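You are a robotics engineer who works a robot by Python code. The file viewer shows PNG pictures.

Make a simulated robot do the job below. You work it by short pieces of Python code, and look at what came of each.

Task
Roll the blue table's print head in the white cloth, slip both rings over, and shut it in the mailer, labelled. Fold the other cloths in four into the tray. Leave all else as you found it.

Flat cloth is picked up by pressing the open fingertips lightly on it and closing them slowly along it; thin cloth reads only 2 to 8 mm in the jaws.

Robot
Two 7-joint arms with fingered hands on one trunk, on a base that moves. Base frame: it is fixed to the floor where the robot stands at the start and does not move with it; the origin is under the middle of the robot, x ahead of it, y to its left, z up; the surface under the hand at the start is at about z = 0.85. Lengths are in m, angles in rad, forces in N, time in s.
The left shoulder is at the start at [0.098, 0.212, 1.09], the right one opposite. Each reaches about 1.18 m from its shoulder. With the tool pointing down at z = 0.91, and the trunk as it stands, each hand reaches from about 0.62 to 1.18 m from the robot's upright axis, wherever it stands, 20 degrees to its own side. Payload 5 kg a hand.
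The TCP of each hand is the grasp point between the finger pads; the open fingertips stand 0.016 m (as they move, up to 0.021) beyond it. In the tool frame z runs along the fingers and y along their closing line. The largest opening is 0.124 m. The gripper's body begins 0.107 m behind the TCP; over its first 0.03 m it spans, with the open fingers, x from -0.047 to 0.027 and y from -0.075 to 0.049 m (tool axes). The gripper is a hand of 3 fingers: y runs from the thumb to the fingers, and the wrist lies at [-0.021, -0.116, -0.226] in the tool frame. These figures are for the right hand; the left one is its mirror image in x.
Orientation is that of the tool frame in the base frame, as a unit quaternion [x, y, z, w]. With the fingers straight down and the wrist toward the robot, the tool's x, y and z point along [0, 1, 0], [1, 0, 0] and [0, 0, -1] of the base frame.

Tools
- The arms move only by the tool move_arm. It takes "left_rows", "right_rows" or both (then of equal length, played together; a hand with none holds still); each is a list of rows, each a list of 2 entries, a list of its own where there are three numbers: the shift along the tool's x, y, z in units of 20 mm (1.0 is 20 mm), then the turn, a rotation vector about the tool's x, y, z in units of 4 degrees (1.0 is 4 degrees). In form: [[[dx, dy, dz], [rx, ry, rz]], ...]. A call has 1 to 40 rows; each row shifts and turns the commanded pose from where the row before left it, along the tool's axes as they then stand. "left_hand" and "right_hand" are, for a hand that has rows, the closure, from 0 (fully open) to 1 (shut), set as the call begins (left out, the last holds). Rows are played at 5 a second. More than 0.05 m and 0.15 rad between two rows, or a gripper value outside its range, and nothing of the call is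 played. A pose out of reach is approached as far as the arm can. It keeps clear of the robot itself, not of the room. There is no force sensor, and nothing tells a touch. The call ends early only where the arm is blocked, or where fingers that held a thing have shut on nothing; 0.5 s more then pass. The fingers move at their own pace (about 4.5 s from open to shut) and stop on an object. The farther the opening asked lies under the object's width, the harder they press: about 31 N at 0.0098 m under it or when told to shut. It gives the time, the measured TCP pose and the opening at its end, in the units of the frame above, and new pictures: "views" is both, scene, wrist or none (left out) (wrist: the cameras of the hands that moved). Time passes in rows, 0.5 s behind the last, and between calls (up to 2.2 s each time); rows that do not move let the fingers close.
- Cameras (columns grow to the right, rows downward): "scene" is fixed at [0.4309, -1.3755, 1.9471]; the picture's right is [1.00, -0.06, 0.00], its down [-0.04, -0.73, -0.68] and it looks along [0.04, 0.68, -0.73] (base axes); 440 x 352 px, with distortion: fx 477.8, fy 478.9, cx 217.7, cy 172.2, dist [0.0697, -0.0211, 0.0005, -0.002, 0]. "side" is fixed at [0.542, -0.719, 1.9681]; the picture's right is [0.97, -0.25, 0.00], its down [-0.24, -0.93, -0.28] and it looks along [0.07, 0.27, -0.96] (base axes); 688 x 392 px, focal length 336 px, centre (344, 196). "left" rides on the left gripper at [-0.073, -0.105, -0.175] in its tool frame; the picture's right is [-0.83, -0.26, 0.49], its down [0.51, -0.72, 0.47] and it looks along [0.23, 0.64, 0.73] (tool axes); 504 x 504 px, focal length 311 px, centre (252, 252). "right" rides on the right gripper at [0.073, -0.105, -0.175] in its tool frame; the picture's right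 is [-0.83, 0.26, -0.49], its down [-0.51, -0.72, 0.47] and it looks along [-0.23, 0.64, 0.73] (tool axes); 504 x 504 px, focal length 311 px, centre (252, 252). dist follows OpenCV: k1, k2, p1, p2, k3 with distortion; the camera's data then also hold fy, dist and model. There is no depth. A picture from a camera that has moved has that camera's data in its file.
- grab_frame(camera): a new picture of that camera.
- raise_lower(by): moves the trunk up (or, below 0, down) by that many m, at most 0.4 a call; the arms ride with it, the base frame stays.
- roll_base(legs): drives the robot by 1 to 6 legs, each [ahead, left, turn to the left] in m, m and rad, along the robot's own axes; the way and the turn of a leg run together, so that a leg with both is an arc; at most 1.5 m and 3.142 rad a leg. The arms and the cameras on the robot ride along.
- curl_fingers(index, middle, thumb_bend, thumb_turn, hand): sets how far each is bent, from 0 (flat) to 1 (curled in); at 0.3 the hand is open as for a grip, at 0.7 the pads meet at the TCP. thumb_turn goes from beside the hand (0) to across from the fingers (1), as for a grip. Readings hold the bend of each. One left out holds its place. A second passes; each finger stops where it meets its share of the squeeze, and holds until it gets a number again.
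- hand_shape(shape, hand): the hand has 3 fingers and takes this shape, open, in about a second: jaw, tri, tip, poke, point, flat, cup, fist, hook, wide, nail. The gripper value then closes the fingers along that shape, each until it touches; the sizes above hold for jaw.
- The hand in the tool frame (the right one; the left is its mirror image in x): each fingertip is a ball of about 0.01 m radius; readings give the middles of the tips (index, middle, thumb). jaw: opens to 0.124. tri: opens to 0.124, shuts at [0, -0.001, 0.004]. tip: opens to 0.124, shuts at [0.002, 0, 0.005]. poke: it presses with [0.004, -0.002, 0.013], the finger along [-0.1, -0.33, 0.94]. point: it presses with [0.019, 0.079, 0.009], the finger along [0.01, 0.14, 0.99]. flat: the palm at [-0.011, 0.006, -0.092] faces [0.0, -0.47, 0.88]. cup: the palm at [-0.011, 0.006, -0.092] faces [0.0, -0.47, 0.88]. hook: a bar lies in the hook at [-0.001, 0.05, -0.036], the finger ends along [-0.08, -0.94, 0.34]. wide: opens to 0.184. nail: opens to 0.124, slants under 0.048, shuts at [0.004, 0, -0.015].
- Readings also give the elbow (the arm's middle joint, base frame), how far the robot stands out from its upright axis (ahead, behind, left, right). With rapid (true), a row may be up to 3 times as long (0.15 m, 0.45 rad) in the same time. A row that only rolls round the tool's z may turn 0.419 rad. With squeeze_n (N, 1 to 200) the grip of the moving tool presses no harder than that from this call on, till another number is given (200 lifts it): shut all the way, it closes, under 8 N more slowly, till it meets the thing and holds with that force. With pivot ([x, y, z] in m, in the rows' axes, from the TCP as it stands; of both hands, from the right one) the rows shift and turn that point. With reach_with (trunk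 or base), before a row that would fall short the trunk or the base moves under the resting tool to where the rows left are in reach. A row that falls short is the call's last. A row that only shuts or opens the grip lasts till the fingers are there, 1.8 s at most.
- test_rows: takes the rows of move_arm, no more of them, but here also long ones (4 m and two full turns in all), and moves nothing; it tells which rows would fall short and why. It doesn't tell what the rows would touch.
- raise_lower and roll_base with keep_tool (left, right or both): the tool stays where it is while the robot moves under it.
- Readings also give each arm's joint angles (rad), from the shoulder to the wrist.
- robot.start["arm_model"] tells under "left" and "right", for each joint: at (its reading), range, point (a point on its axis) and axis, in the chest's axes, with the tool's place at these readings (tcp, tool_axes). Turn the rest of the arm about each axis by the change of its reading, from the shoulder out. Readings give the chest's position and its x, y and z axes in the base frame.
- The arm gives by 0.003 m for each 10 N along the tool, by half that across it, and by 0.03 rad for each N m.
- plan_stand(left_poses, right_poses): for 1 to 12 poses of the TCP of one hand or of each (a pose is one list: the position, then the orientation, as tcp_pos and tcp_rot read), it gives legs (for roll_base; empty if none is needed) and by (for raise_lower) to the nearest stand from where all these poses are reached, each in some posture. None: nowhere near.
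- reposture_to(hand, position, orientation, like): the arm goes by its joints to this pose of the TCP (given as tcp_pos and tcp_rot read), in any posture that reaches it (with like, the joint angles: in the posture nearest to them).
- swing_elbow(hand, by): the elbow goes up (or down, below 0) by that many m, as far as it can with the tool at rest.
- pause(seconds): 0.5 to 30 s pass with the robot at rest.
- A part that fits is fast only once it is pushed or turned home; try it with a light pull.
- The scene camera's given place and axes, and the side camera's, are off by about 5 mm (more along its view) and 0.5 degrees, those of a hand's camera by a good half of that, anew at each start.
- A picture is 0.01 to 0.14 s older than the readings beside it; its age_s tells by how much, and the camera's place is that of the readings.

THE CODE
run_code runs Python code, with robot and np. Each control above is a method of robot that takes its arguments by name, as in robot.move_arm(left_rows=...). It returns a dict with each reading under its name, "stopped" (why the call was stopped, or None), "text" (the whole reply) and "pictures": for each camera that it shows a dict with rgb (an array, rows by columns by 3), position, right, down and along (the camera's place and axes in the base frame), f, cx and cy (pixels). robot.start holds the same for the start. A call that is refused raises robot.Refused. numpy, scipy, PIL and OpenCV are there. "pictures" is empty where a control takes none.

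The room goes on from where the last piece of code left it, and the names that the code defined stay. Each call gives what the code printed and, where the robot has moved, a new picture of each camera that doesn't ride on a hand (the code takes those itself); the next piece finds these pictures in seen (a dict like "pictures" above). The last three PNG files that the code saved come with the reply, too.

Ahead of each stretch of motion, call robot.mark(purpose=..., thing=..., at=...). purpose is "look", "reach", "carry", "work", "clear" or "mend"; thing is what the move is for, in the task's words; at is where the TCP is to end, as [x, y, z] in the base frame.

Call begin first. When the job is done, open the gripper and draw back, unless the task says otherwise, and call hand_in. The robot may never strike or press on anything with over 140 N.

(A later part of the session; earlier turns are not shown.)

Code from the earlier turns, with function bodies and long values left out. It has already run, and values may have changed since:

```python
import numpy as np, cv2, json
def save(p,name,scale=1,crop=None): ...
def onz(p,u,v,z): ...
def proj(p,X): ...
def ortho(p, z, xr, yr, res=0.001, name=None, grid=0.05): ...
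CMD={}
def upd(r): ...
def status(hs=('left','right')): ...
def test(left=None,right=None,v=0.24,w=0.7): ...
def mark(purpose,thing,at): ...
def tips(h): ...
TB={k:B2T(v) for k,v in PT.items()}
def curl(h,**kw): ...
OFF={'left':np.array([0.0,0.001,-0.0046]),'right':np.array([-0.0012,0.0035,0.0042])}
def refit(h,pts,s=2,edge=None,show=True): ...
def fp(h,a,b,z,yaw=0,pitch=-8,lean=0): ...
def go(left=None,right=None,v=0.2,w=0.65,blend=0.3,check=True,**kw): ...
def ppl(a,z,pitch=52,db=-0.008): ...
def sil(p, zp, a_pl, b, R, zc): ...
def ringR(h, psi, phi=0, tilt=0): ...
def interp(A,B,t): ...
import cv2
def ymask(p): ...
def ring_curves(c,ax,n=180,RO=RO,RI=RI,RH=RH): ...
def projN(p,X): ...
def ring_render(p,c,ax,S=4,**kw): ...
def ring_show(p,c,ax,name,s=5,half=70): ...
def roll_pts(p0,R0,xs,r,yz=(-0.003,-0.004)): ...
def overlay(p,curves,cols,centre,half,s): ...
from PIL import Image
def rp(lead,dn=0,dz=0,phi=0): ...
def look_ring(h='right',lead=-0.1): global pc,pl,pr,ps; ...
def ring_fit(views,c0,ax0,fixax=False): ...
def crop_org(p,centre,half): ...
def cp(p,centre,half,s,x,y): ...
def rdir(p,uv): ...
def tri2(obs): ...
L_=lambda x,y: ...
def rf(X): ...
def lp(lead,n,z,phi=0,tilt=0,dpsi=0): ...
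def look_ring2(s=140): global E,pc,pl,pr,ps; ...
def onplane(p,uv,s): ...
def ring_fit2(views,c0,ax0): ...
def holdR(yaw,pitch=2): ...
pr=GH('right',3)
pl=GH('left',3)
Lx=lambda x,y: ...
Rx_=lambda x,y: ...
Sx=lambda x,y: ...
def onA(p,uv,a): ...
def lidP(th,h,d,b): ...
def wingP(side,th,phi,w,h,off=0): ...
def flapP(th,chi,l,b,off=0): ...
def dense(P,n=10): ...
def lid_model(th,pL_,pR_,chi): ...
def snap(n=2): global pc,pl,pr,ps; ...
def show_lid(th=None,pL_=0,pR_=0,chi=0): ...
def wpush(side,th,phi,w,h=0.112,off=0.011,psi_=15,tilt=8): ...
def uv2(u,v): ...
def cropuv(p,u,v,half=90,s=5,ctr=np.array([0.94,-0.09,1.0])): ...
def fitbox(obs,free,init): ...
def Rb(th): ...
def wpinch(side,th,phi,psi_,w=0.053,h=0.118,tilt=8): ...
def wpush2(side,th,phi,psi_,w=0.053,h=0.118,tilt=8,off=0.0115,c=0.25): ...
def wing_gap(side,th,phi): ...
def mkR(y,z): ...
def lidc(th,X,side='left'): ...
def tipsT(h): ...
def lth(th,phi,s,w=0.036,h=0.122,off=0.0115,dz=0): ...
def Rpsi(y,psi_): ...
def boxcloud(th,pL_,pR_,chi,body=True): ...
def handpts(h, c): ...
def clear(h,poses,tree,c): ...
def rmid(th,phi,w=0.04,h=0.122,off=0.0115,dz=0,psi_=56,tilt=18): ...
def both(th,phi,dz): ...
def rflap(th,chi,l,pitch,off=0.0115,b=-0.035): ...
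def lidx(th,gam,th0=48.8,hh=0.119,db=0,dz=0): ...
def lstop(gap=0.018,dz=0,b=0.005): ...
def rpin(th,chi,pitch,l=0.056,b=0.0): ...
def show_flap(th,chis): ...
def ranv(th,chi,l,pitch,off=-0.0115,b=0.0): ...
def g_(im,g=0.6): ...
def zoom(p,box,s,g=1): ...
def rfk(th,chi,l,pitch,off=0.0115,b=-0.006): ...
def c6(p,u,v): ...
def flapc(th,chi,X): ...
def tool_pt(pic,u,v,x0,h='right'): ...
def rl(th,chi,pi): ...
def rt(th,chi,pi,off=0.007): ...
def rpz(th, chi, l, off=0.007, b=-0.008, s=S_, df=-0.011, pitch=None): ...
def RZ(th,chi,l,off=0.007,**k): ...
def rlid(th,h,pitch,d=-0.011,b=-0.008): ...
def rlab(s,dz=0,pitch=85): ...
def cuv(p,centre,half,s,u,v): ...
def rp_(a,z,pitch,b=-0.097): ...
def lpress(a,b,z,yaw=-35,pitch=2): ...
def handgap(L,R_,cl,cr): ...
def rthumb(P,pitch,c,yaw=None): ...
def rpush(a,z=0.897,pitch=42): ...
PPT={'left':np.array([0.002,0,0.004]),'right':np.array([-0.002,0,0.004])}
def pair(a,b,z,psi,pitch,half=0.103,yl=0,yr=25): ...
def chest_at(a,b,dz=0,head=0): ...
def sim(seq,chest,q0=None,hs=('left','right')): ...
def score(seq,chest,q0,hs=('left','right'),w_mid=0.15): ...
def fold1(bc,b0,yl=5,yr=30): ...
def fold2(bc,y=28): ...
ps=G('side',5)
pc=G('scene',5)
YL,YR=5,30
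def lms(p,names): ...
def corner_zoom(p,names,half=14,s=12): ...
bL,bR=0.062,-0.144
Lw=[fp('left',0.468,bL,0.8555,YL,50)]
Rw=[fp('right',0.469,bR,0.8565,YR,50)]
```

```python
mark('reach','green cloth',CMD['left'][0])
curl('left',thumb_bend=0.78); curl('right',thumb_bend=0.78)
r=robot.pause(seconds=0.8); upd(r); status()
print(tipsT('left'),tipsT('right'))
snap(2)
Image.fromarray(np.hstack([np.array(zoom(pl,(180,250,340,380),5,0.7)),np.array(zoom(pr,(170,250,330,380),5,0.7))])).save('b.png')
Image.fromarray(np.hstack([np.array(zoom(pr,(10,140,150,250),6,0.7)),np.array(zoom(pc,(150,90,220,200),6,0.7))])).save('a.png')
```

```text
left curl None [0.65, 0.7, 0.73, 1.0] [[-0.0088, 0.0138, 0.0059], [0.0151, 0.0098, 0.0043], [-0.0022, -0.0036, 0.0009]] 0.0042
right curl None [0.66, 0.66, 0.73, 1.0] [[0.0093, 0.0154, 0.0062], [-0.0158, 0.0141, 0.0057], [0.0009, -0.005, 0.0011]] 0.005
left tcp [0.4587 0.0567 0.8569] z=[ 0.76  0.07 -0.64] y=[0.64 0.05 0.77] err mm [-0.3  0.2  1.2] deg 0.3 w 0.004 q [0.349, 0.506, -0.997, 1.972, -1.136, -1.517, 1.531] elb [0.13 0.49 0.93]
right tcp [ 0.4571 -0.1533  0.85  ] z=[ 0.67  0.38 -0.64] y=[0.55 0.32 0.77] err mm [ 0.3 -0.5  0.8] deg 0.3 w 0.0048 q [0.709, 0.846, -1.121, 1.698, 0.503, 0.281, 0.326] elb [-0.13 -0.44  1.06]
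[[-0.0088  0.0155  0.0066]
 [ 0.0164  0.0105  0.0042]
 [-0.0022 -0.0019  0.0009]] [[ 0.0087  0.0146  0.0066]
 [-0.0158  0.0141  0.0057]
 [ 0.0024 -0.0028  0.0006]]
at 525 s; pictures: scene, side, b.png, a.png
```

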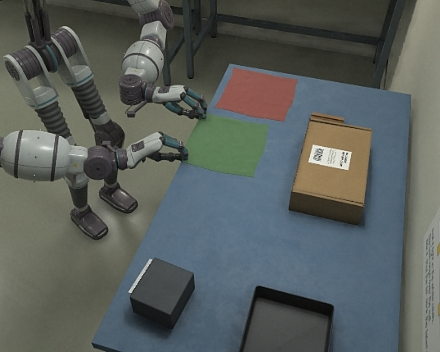

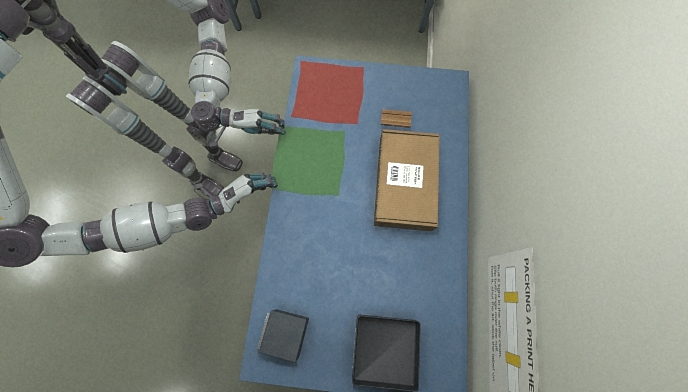

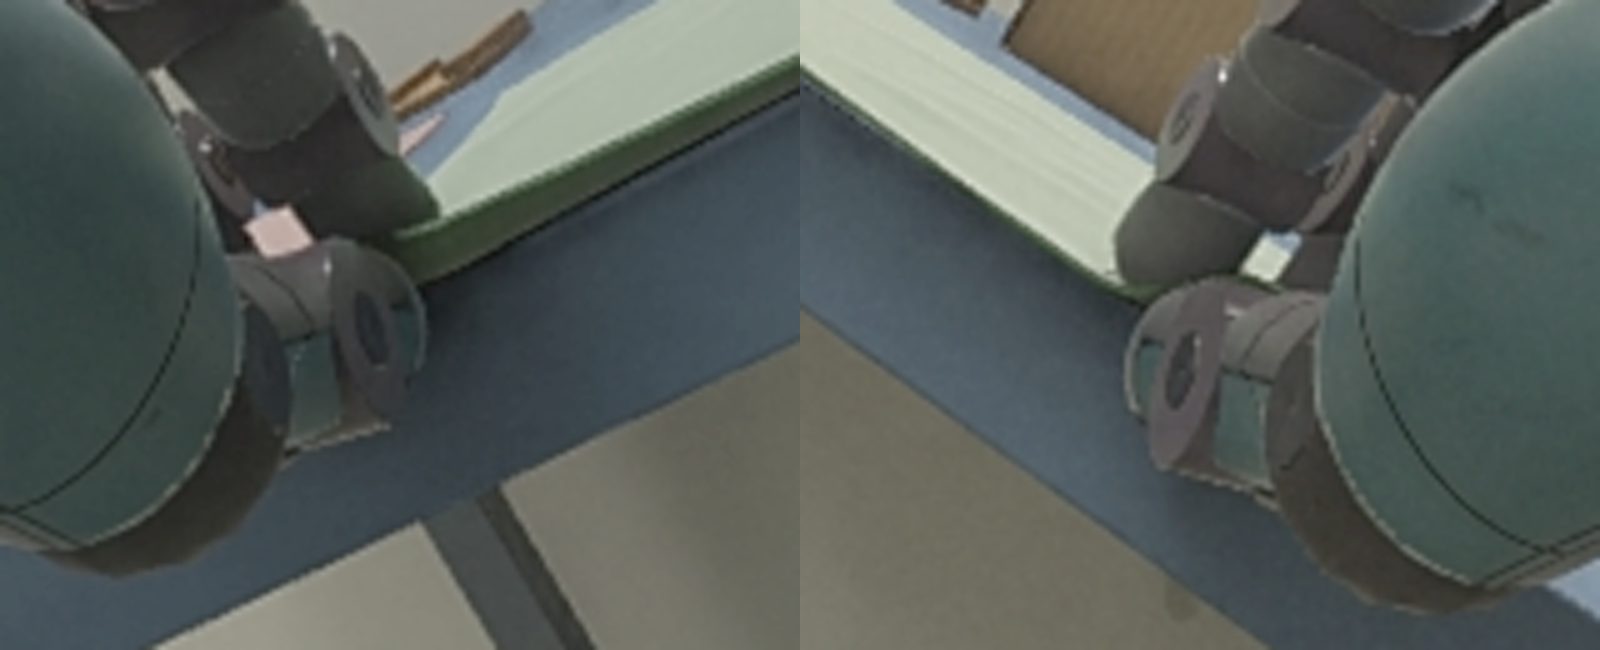

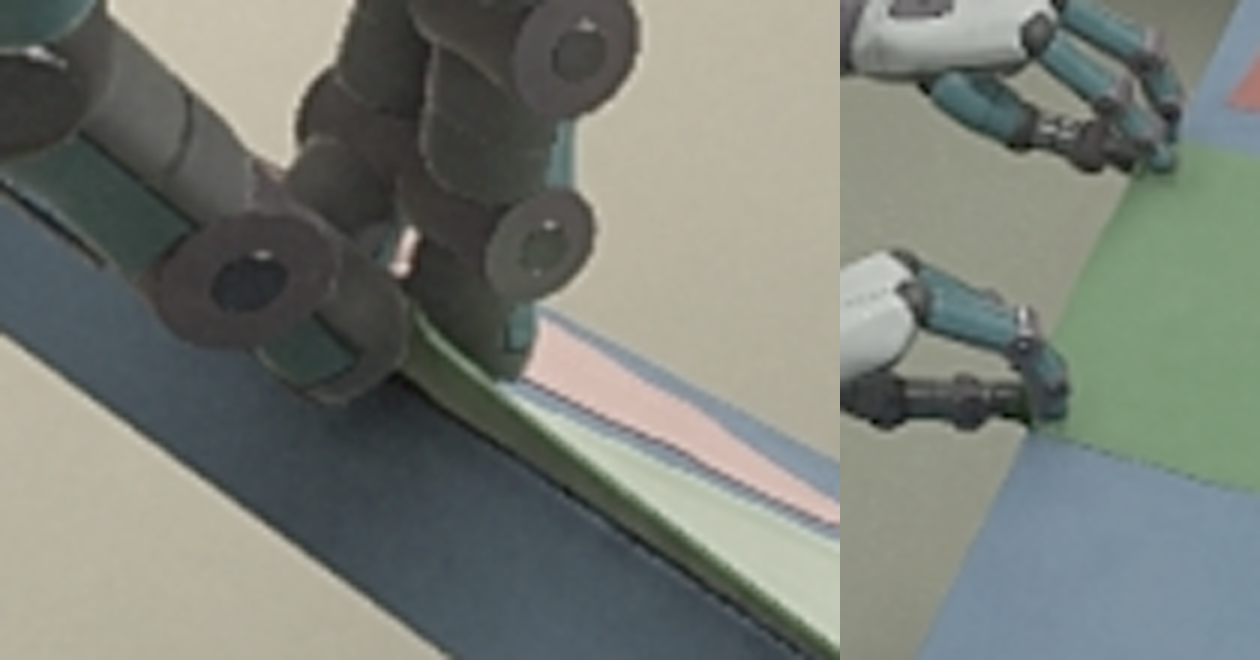

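```python
def pinchpts(): return {h:CMD[h][0]+OFF[h]+CMD[h][1]@PPT[h] for h in('left','right')}
pp_=pinchpts(); print(pp_)
HALF=np.linalg.norm((pp_['left']-pp_['right'])[:2])/2-0.001; BC=(pp_['left'][1]+pp_['right'][1])/2; print(HALF,BC)
def PR_(a,b,z,psi,pitch): return pair(a,b,z,psi,pitch,half=HALF,yl=YL,yr=YR)
def go2(seq,**k): return go(left=[s['left'] for s in seq],right=[s['right'] for s in seq],**k)
seq=[PR_(0.460,BC,0.866,0,50),PR_(0.475,BC,0.91,0,51)]
mark('work','green cloth',seq[-1]['left'][0])
go2(seq,v=[0.04,0.08],blend=0.2)
snap(2)
Image.fromarray(np.hstack([np.array(zoom(pl,(150,200,400,420),3,0.7)),np.array(zoom(pr,(30,170,330,390),3,0.7))])).save('b.png')
Image.fromarray(np.hstack([np.array(zoom(ps,(250,100,370,220),7,1)),np.array(zoom(pc,(160,80,280,200),7,1))])).save('a.png')
```

```text
{'left': array([0.4606876 , 0.05935261, 0.84809932]), 'right': array([ 0.46149155, -0.14602561,  0.84909932])}
0.10168989384536468 -0.043336499282367005
rows 7 t 527.6
left tcp [0.4731 0.0559 0.9166] z=[ 0.77  0.07 -0.63] y=[0.63 0.05 0.78] err mm [-0.2  0.3 -0.9] deg 0.3 w 0.004 q [0.384, 0.518, -0.96, 2.07, -1.094, -1.531, 1.419] elb [0.15 0.49 0.94]
right tcp [ 0.4705 -0.1526  0.9098] z=[ 0.68  0.39 -0.63] y=[0.54 0.32 0.78] err mm [ 0.2 -0.7 -0.2] deg 0.3 w 0.004 q [0.756, 0.876, -1.094, 1.784, 0.522, 0.209, 0.36] elb [-0.13 -0.45  1.08]
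at 528 s; pictures: scene, side, b.png, a.png
```

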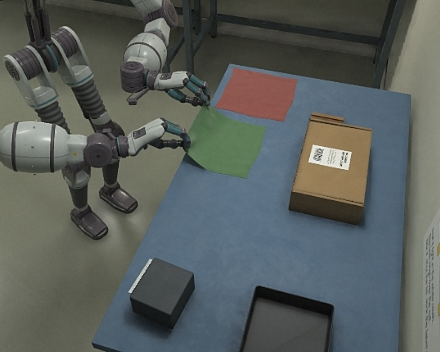

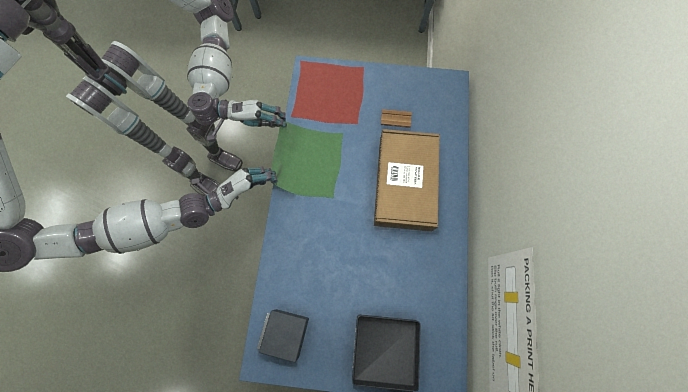

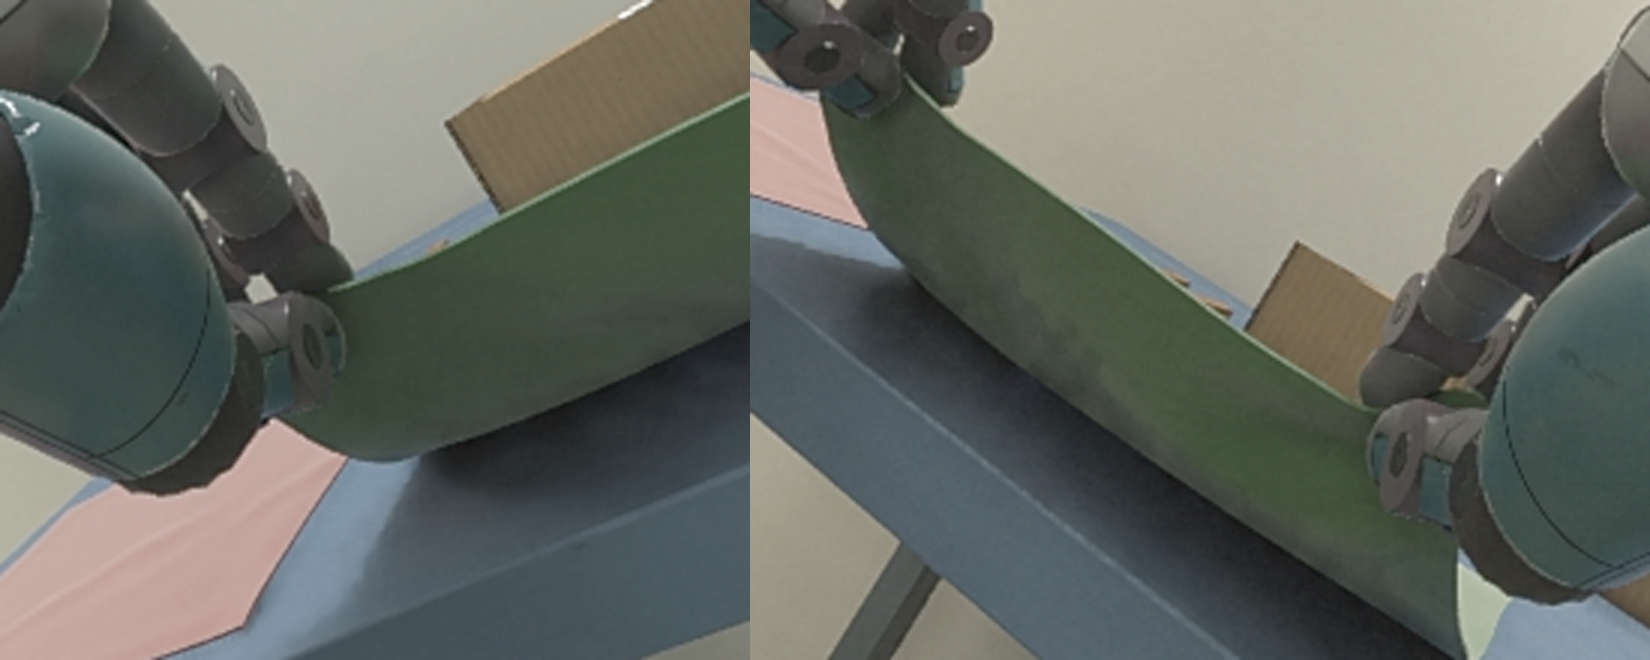

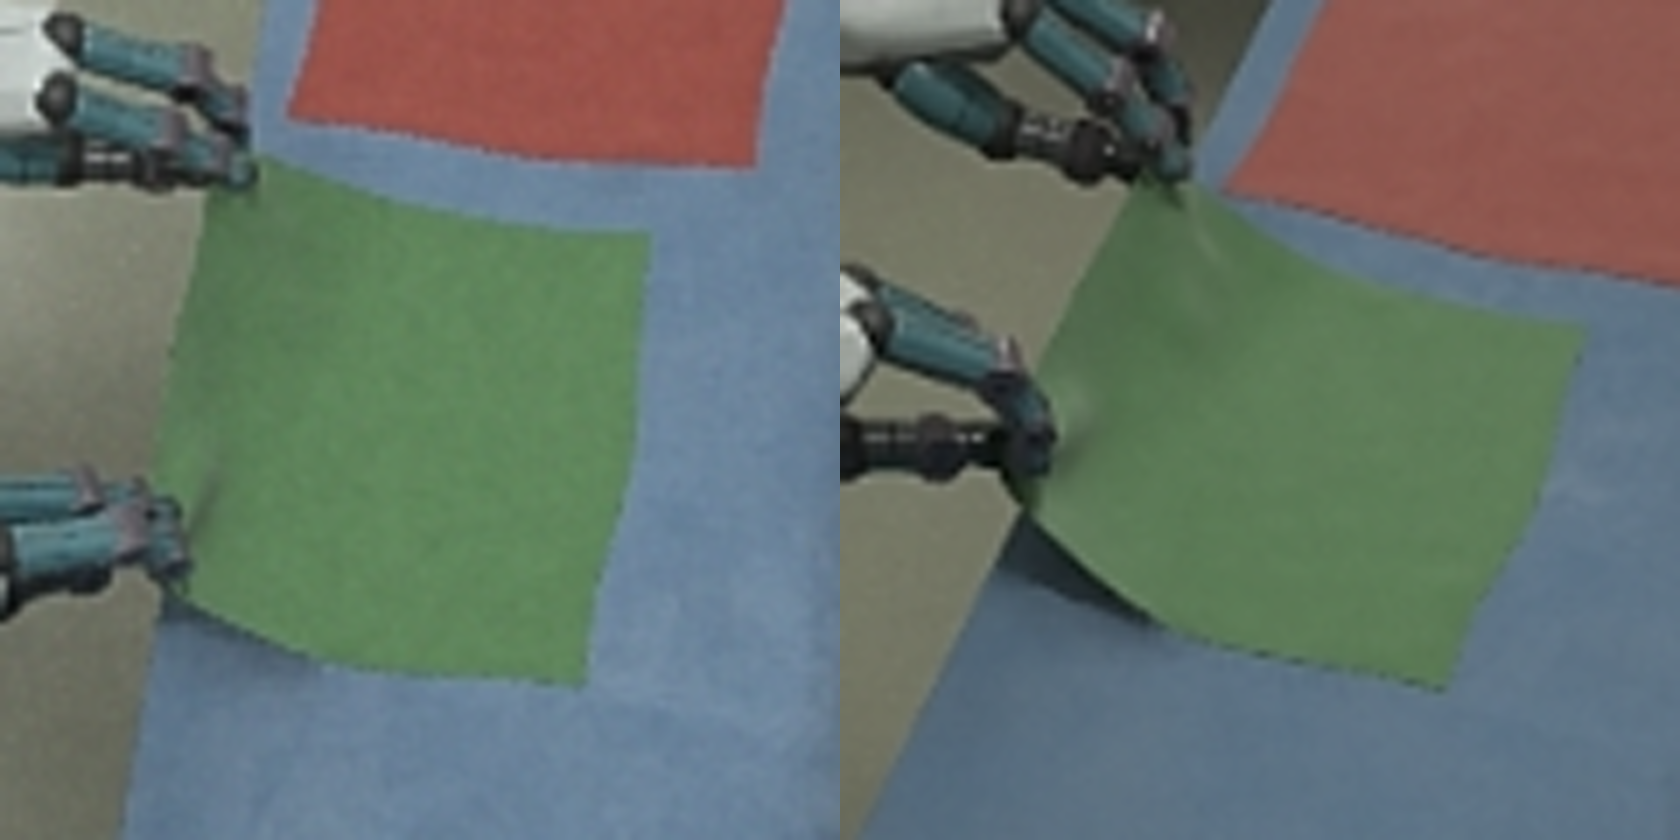

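```python
AC=0.577
seq=[PR_(0.53,BC,1.0,0,54),PR_(0.575,BC-0.015,1.09,-8,56),PR_(AC,-0.12,1.115,-48,56),PR_(AC,-0.215,1.112,-90,56)]
rest=[PR_(AC,-0.39,0.97,-90,52),PR_(AC,-0.28,0.872,-90,42)]
test(left=[s['left'] for s in seq+rest],right=[s['right'] for s in seq+rest])
mark('work','green cloth',seq[-1]['left'][0])
go2(seq,v=0.14,w=0.5,blend=0.5)
snap(2)
save(pl,'b.png',2); save(pr,'c.png',2)
Image.fromarray(np.hstack([np.array(zoom(ps,(220,110,380,270),5,1)),np.array(zoom(pc,(130,80,290,240),5,1))])).save('a.png')
```

```text
test(23 rows, step 1): every row is in reach
left fingertips at the last pose, as now bent (base frame): [[0.526, -0.51, 0.885], [0.55, -0.511, 0.882], [0.537, -0.495, 0.878]]
right fingertips at the last pose, as now bent (base frame): [[0.358, -0.447, 0.877], [0.332, -0.446, 0.876], [0.348, -0.431, 0.871]]
rows 25 t 533.3
left tcp [ 0.6775 -0.2123  1.1186] z=[ 0.07 -0.83 -0.56] y=[ 0.05 -0.56  0.83] err mm [-0.1  0.1 -0.6] deg 0.2 w 0.0038 q [1.318, 0.576, -1.227, 1.299, -0.194, 0.449, 1.375] elb [0.42 0.4  1.18]
right tcp [ 0.4741 -0.2189  1.1113] z=[ 0.41 -0.72 -0.56] y=[ 0.28 -0.48  0.83] err mm [-0.3 -0.7 -0.4] deg 0.2 w 0.0042 q [0.515, 0.087, -0.628, 2.026, -1.237, -1.435, 0.942] elb [-0.02 -0.14  0.91]
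at 535 s; pictures: scene, side, b.png, c.png, a.png
```

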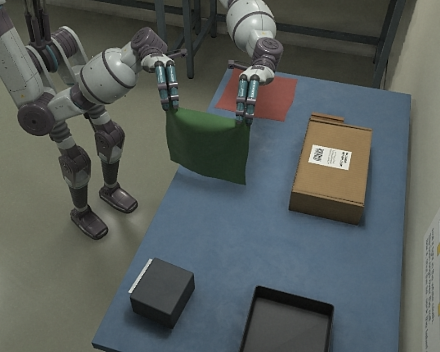

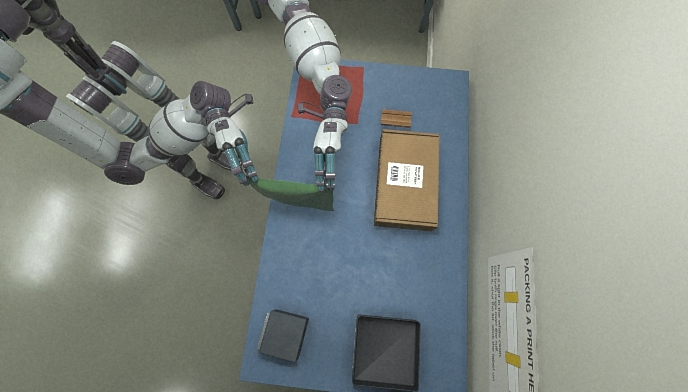

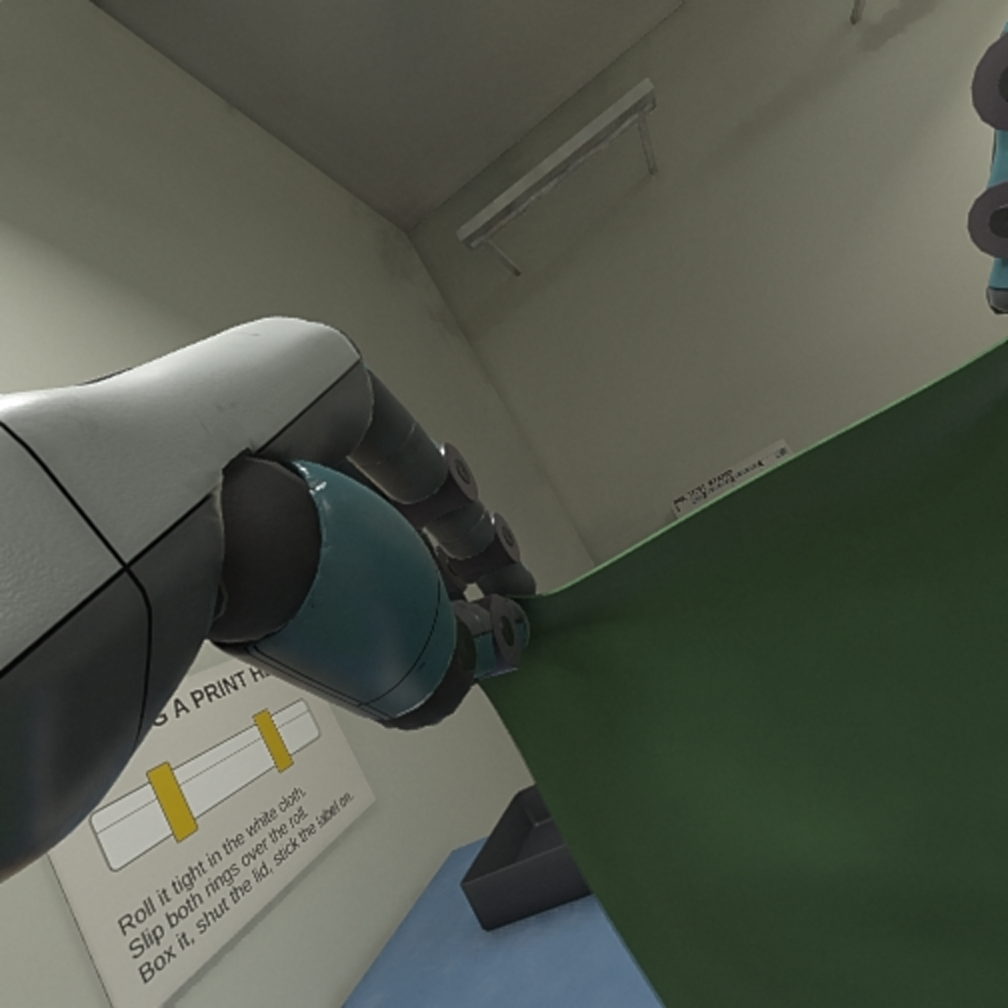

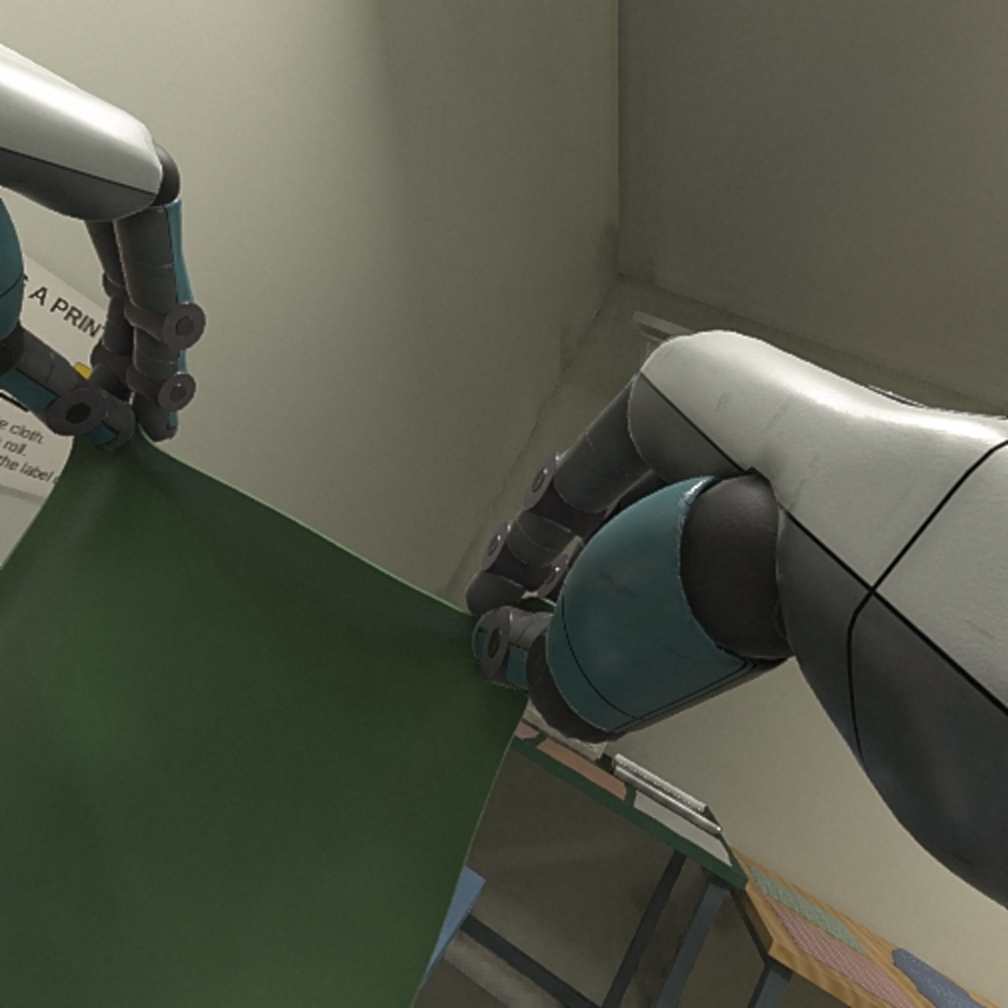

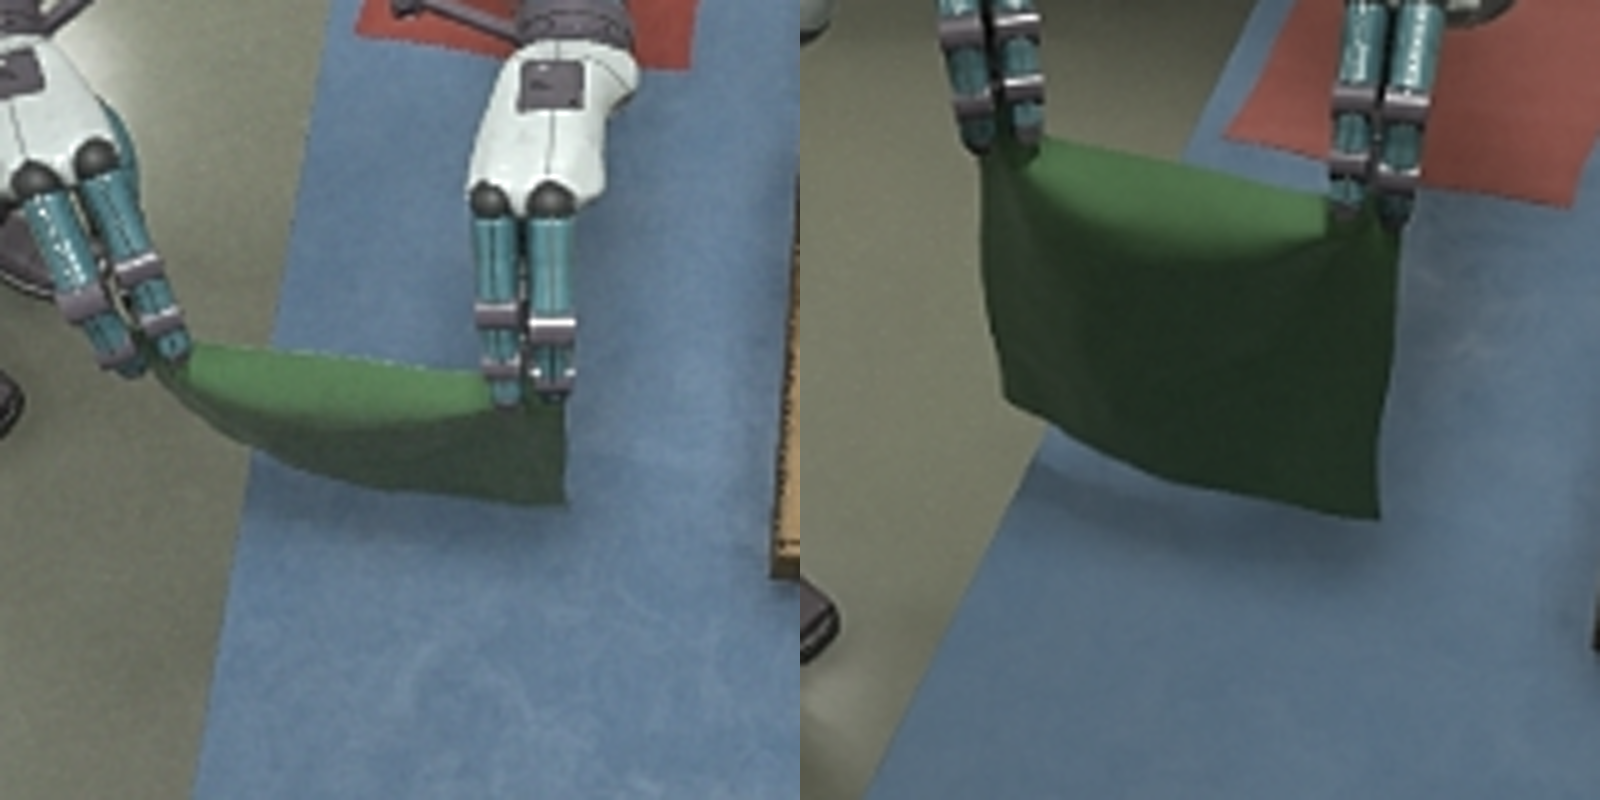

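```python
def zu(box,s,u,v): return ((u+0.5)/s-0.5+box[0],(v+0.5)/s-0.5+box[1])
print(tri2([(ps,zu((220,110),5,567,503)),(pc,zu((130,80),5,580,520))]))
print(tri2([(ps,zu((220,110),5,375,490)),(pc,zu((130,80),5,365,482))]))
for z in(0.865,0.875,0.885): print(onz(pc,*zu((130,80),5,205,400),z))
for n,a,b,T in[('Lidx',(507,393),(548,208),tips('left')[0]),('Lmid',(553,388),(598,215),tips('left')[1]),('Ridx',(175,348),(228,140),tips('right')[0]),('Rmid',(128,362),(178,140),tips('right')[1])]:
    X,e=tri2([(ps,zu((220,110),5,*a)),(pc,zu((130,80),5,*b))]); print(n,X.round(4),e,((X-T)*1000).round(1))
```

```text
(array([ 0.69321043, -0.22669758,  0.8847926 ]), [1.5, 1.5])
(array([ 0.56249331, -0.23028527,  0.87989406]), [0.1, 0.1])
[ 0.4405006  -0.18075879  0.865     ]
[ 0.44460693 -0.18962134  0.875     ]
[ 0.44871325 -0.19848389  0.885     ]
Lidx [ 0.6672 -0.2269  1.1213] [0.1, 0.1] [-2.7  0.2 -6.4]
Lmid [ 0.6916 -0.2202  1.1171] [0.7, 0.7] [-1.5  0.7 -6.8]
Ridx [ 0.4868 -0.2188  1.1167] [0.7, 0.7] [-2.1  7.7 -4. ]
Rmid [ 0.4636 -0.2304  1.12  ] [0.1, 0.1] [-1.8  6.1  2.1]
at 535 s; pictures: none, as the robot has not moved
```

```python
OFF['left']=np.array([-0.0015,0.0005,-0.0055]); OFF['right']=np.array([-0.001,0.007,0.001])
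seq=[PR_(AC,-0.232,1.085,-90,56),PR_(AC,-0.28,1.052,-90,55),PR_(AC,-0.335,1.005,-90,53),PR_(AC,-0.385,0.962,-90,51)]
mark('work','green cloth',seq[-1]['left'][0])
go2(seq,v=0.10,w=0.5,blend=0.3)
snap(2)
save(pl,'b.png',2)
Image.fromarray(np.hstack([ortho(ps,0.85,(0.42,0.76),(-0.48,-0.16),0.0005,None,0.02),ortho(pc,0.85,(0.42,0.76),(-0.48,-0.16),0.0005,None,0.02)])).save('a.png'); save(pr,'c.png',2)
```

```text
rows 13 t 537.9
left tcp [ 0.6772 -0.3831  0.9688] z=[ 0.07 -0.77 -0.63] y=[ 0.05 -0.63  0.78] err mm [-0.7 -0.5 -1.2] deg 0.2 w 0.0038 q [1.292, 0.089, -1.232, 0.63, -0.237, 0.609, 1.206] elb [0.39 0.18 1.14]
right tcp [ 0.4766 -0.3882  0.963 ] z=[ 0.39 -0.67 -0.63] y=[ 0.31 -0.55  0.78] err mm [ 0.1  0.1 -0.5] deg 0.3 w 0.0042 q [0.469, 0.365, -0.52, 1.82, -0.99, -1.276, 1.279] elb [-0.09 -0.26  0.93]
at 538 s; pictures: scene, side, b.png, a.png, c.png
```

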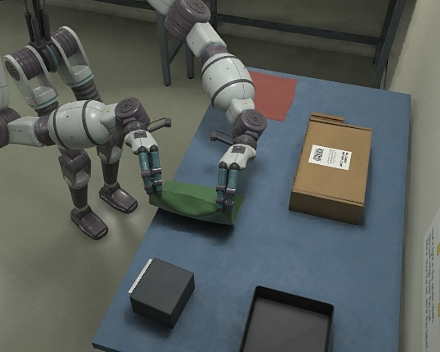

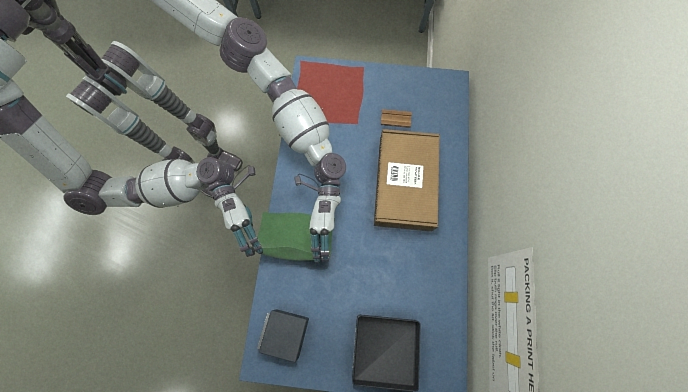

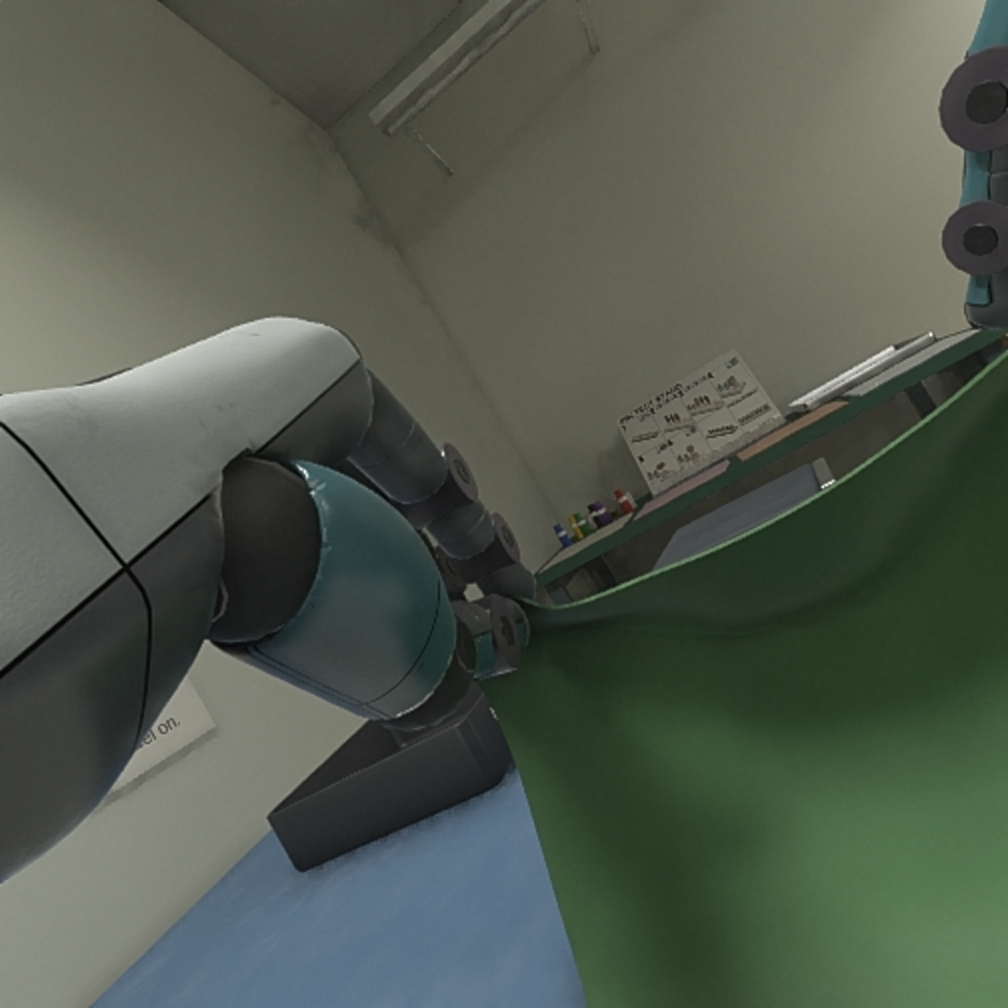

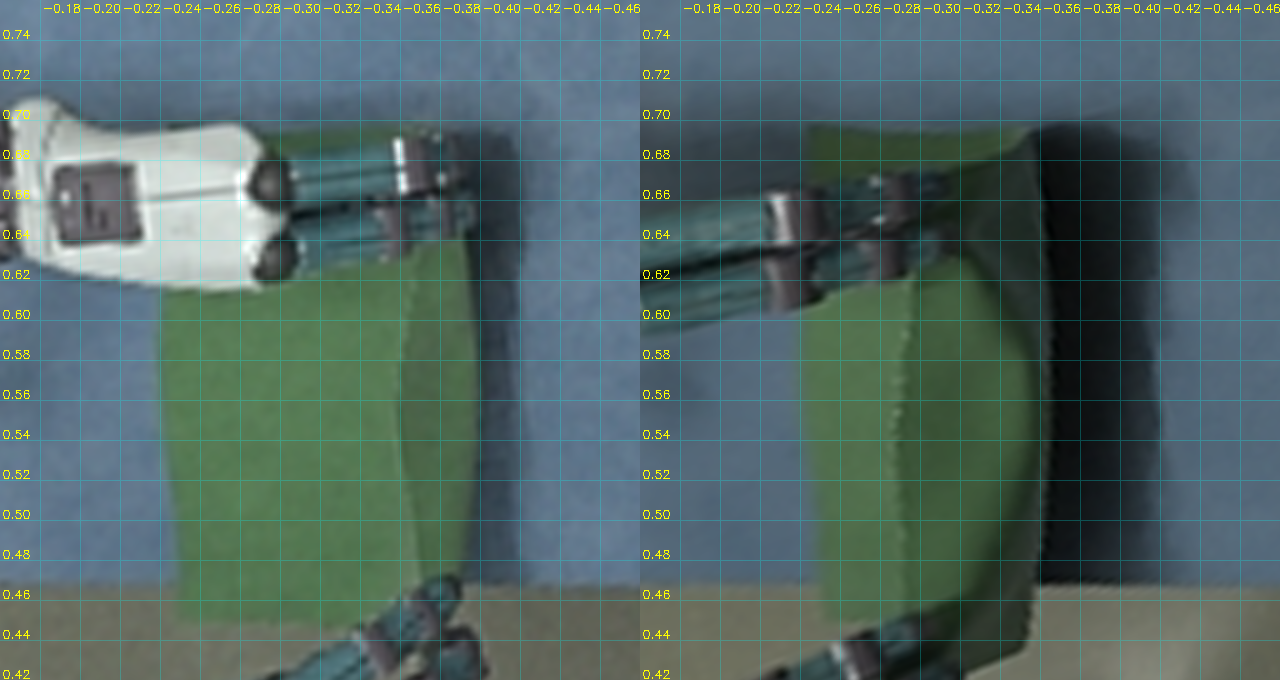

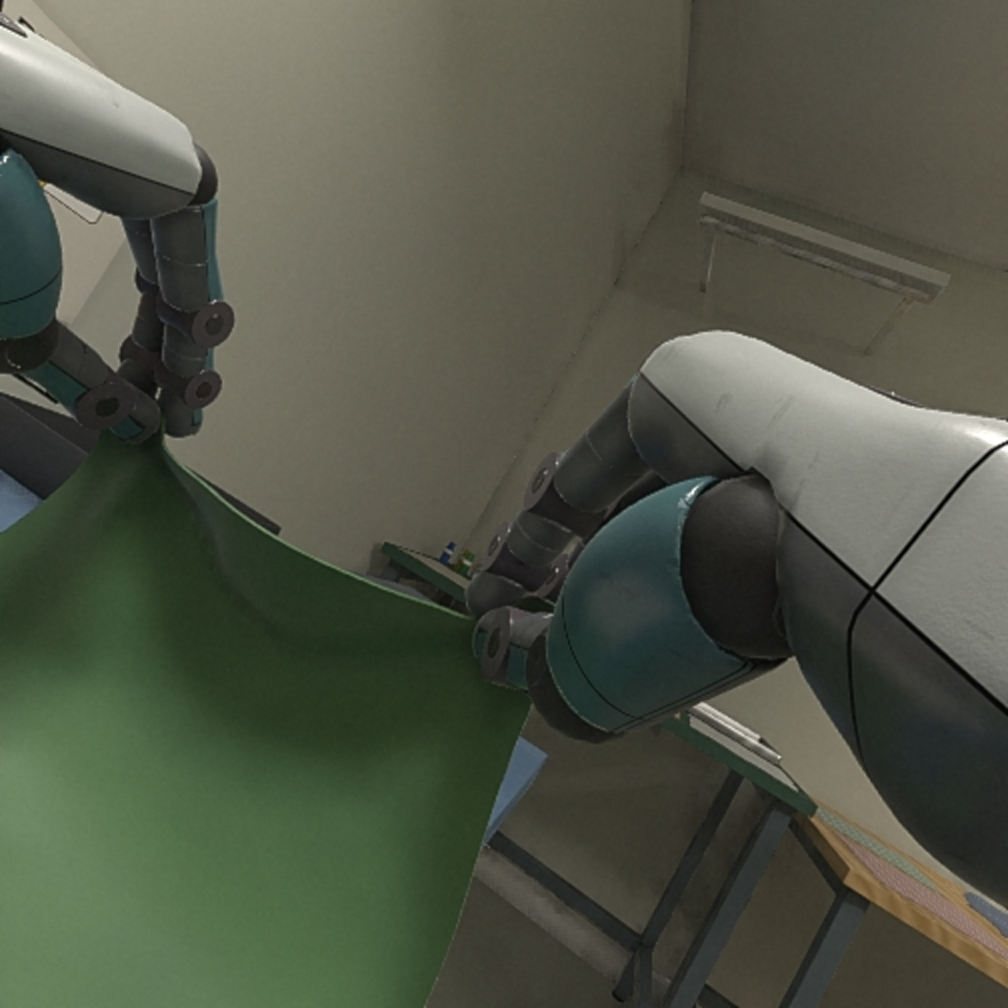

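```python
HALF+=0.0018
seq=[PR_(AC,-0.345,0.955,-90,49),PR_(AC,-0.30,0.925,-90,46),PR_(AC,-0.272,0.892,-90,44),PR_(AC,-0.262,0.873,-90,42)]
mark('work','green cloth',seq[-1]['left'][0])
go2(seq,v=[0.1,0.1,0.08,0.05],w=0.5,blend=0.3)
snap(2)
save(pl,'b.png',2)
Image.fromarray(np.hstack([ortho(ps,0.852,(0.42,0.76),(-0.48,-0.16),0.0005,None,0.02),ortho(pc,0.852,(0.42,0.76),(-0.48,-0.16),0.0005,None,0.02)])).save('a.png'); save(pr,'c.png',2)
```

```text
rows 12 t 540.9
left tcp [ 0.6795 -0.2604  0.88  ] z=[ 0.06 -0.67 -0.74] y=[ 0.07 -0.74  0.67] err mm [-0.3 -0.4 -1.5] deg 0.3 w 0.0036 q [1.237, 0.316, -1.349, 0.843, -0.286, 0.559, 1.293] elb [0.4  0.29 1.12]
right tcp [ 0.4749 -0.2655  0.8748] z=[ 0.33 -0.58 -0.74] y=[ 0.37 -0.64  0.67] err mm [ 0.   0.2 -0.2] deg 0.2 w 0.0042 q [0.419, 0.208, -0.623, 1.756, -1.035, -1.382, 1.3] elb [-0.09 -0.18  0.9 ]
at 541 s; pictures: scene, side, b.png, a.png, c.png
```

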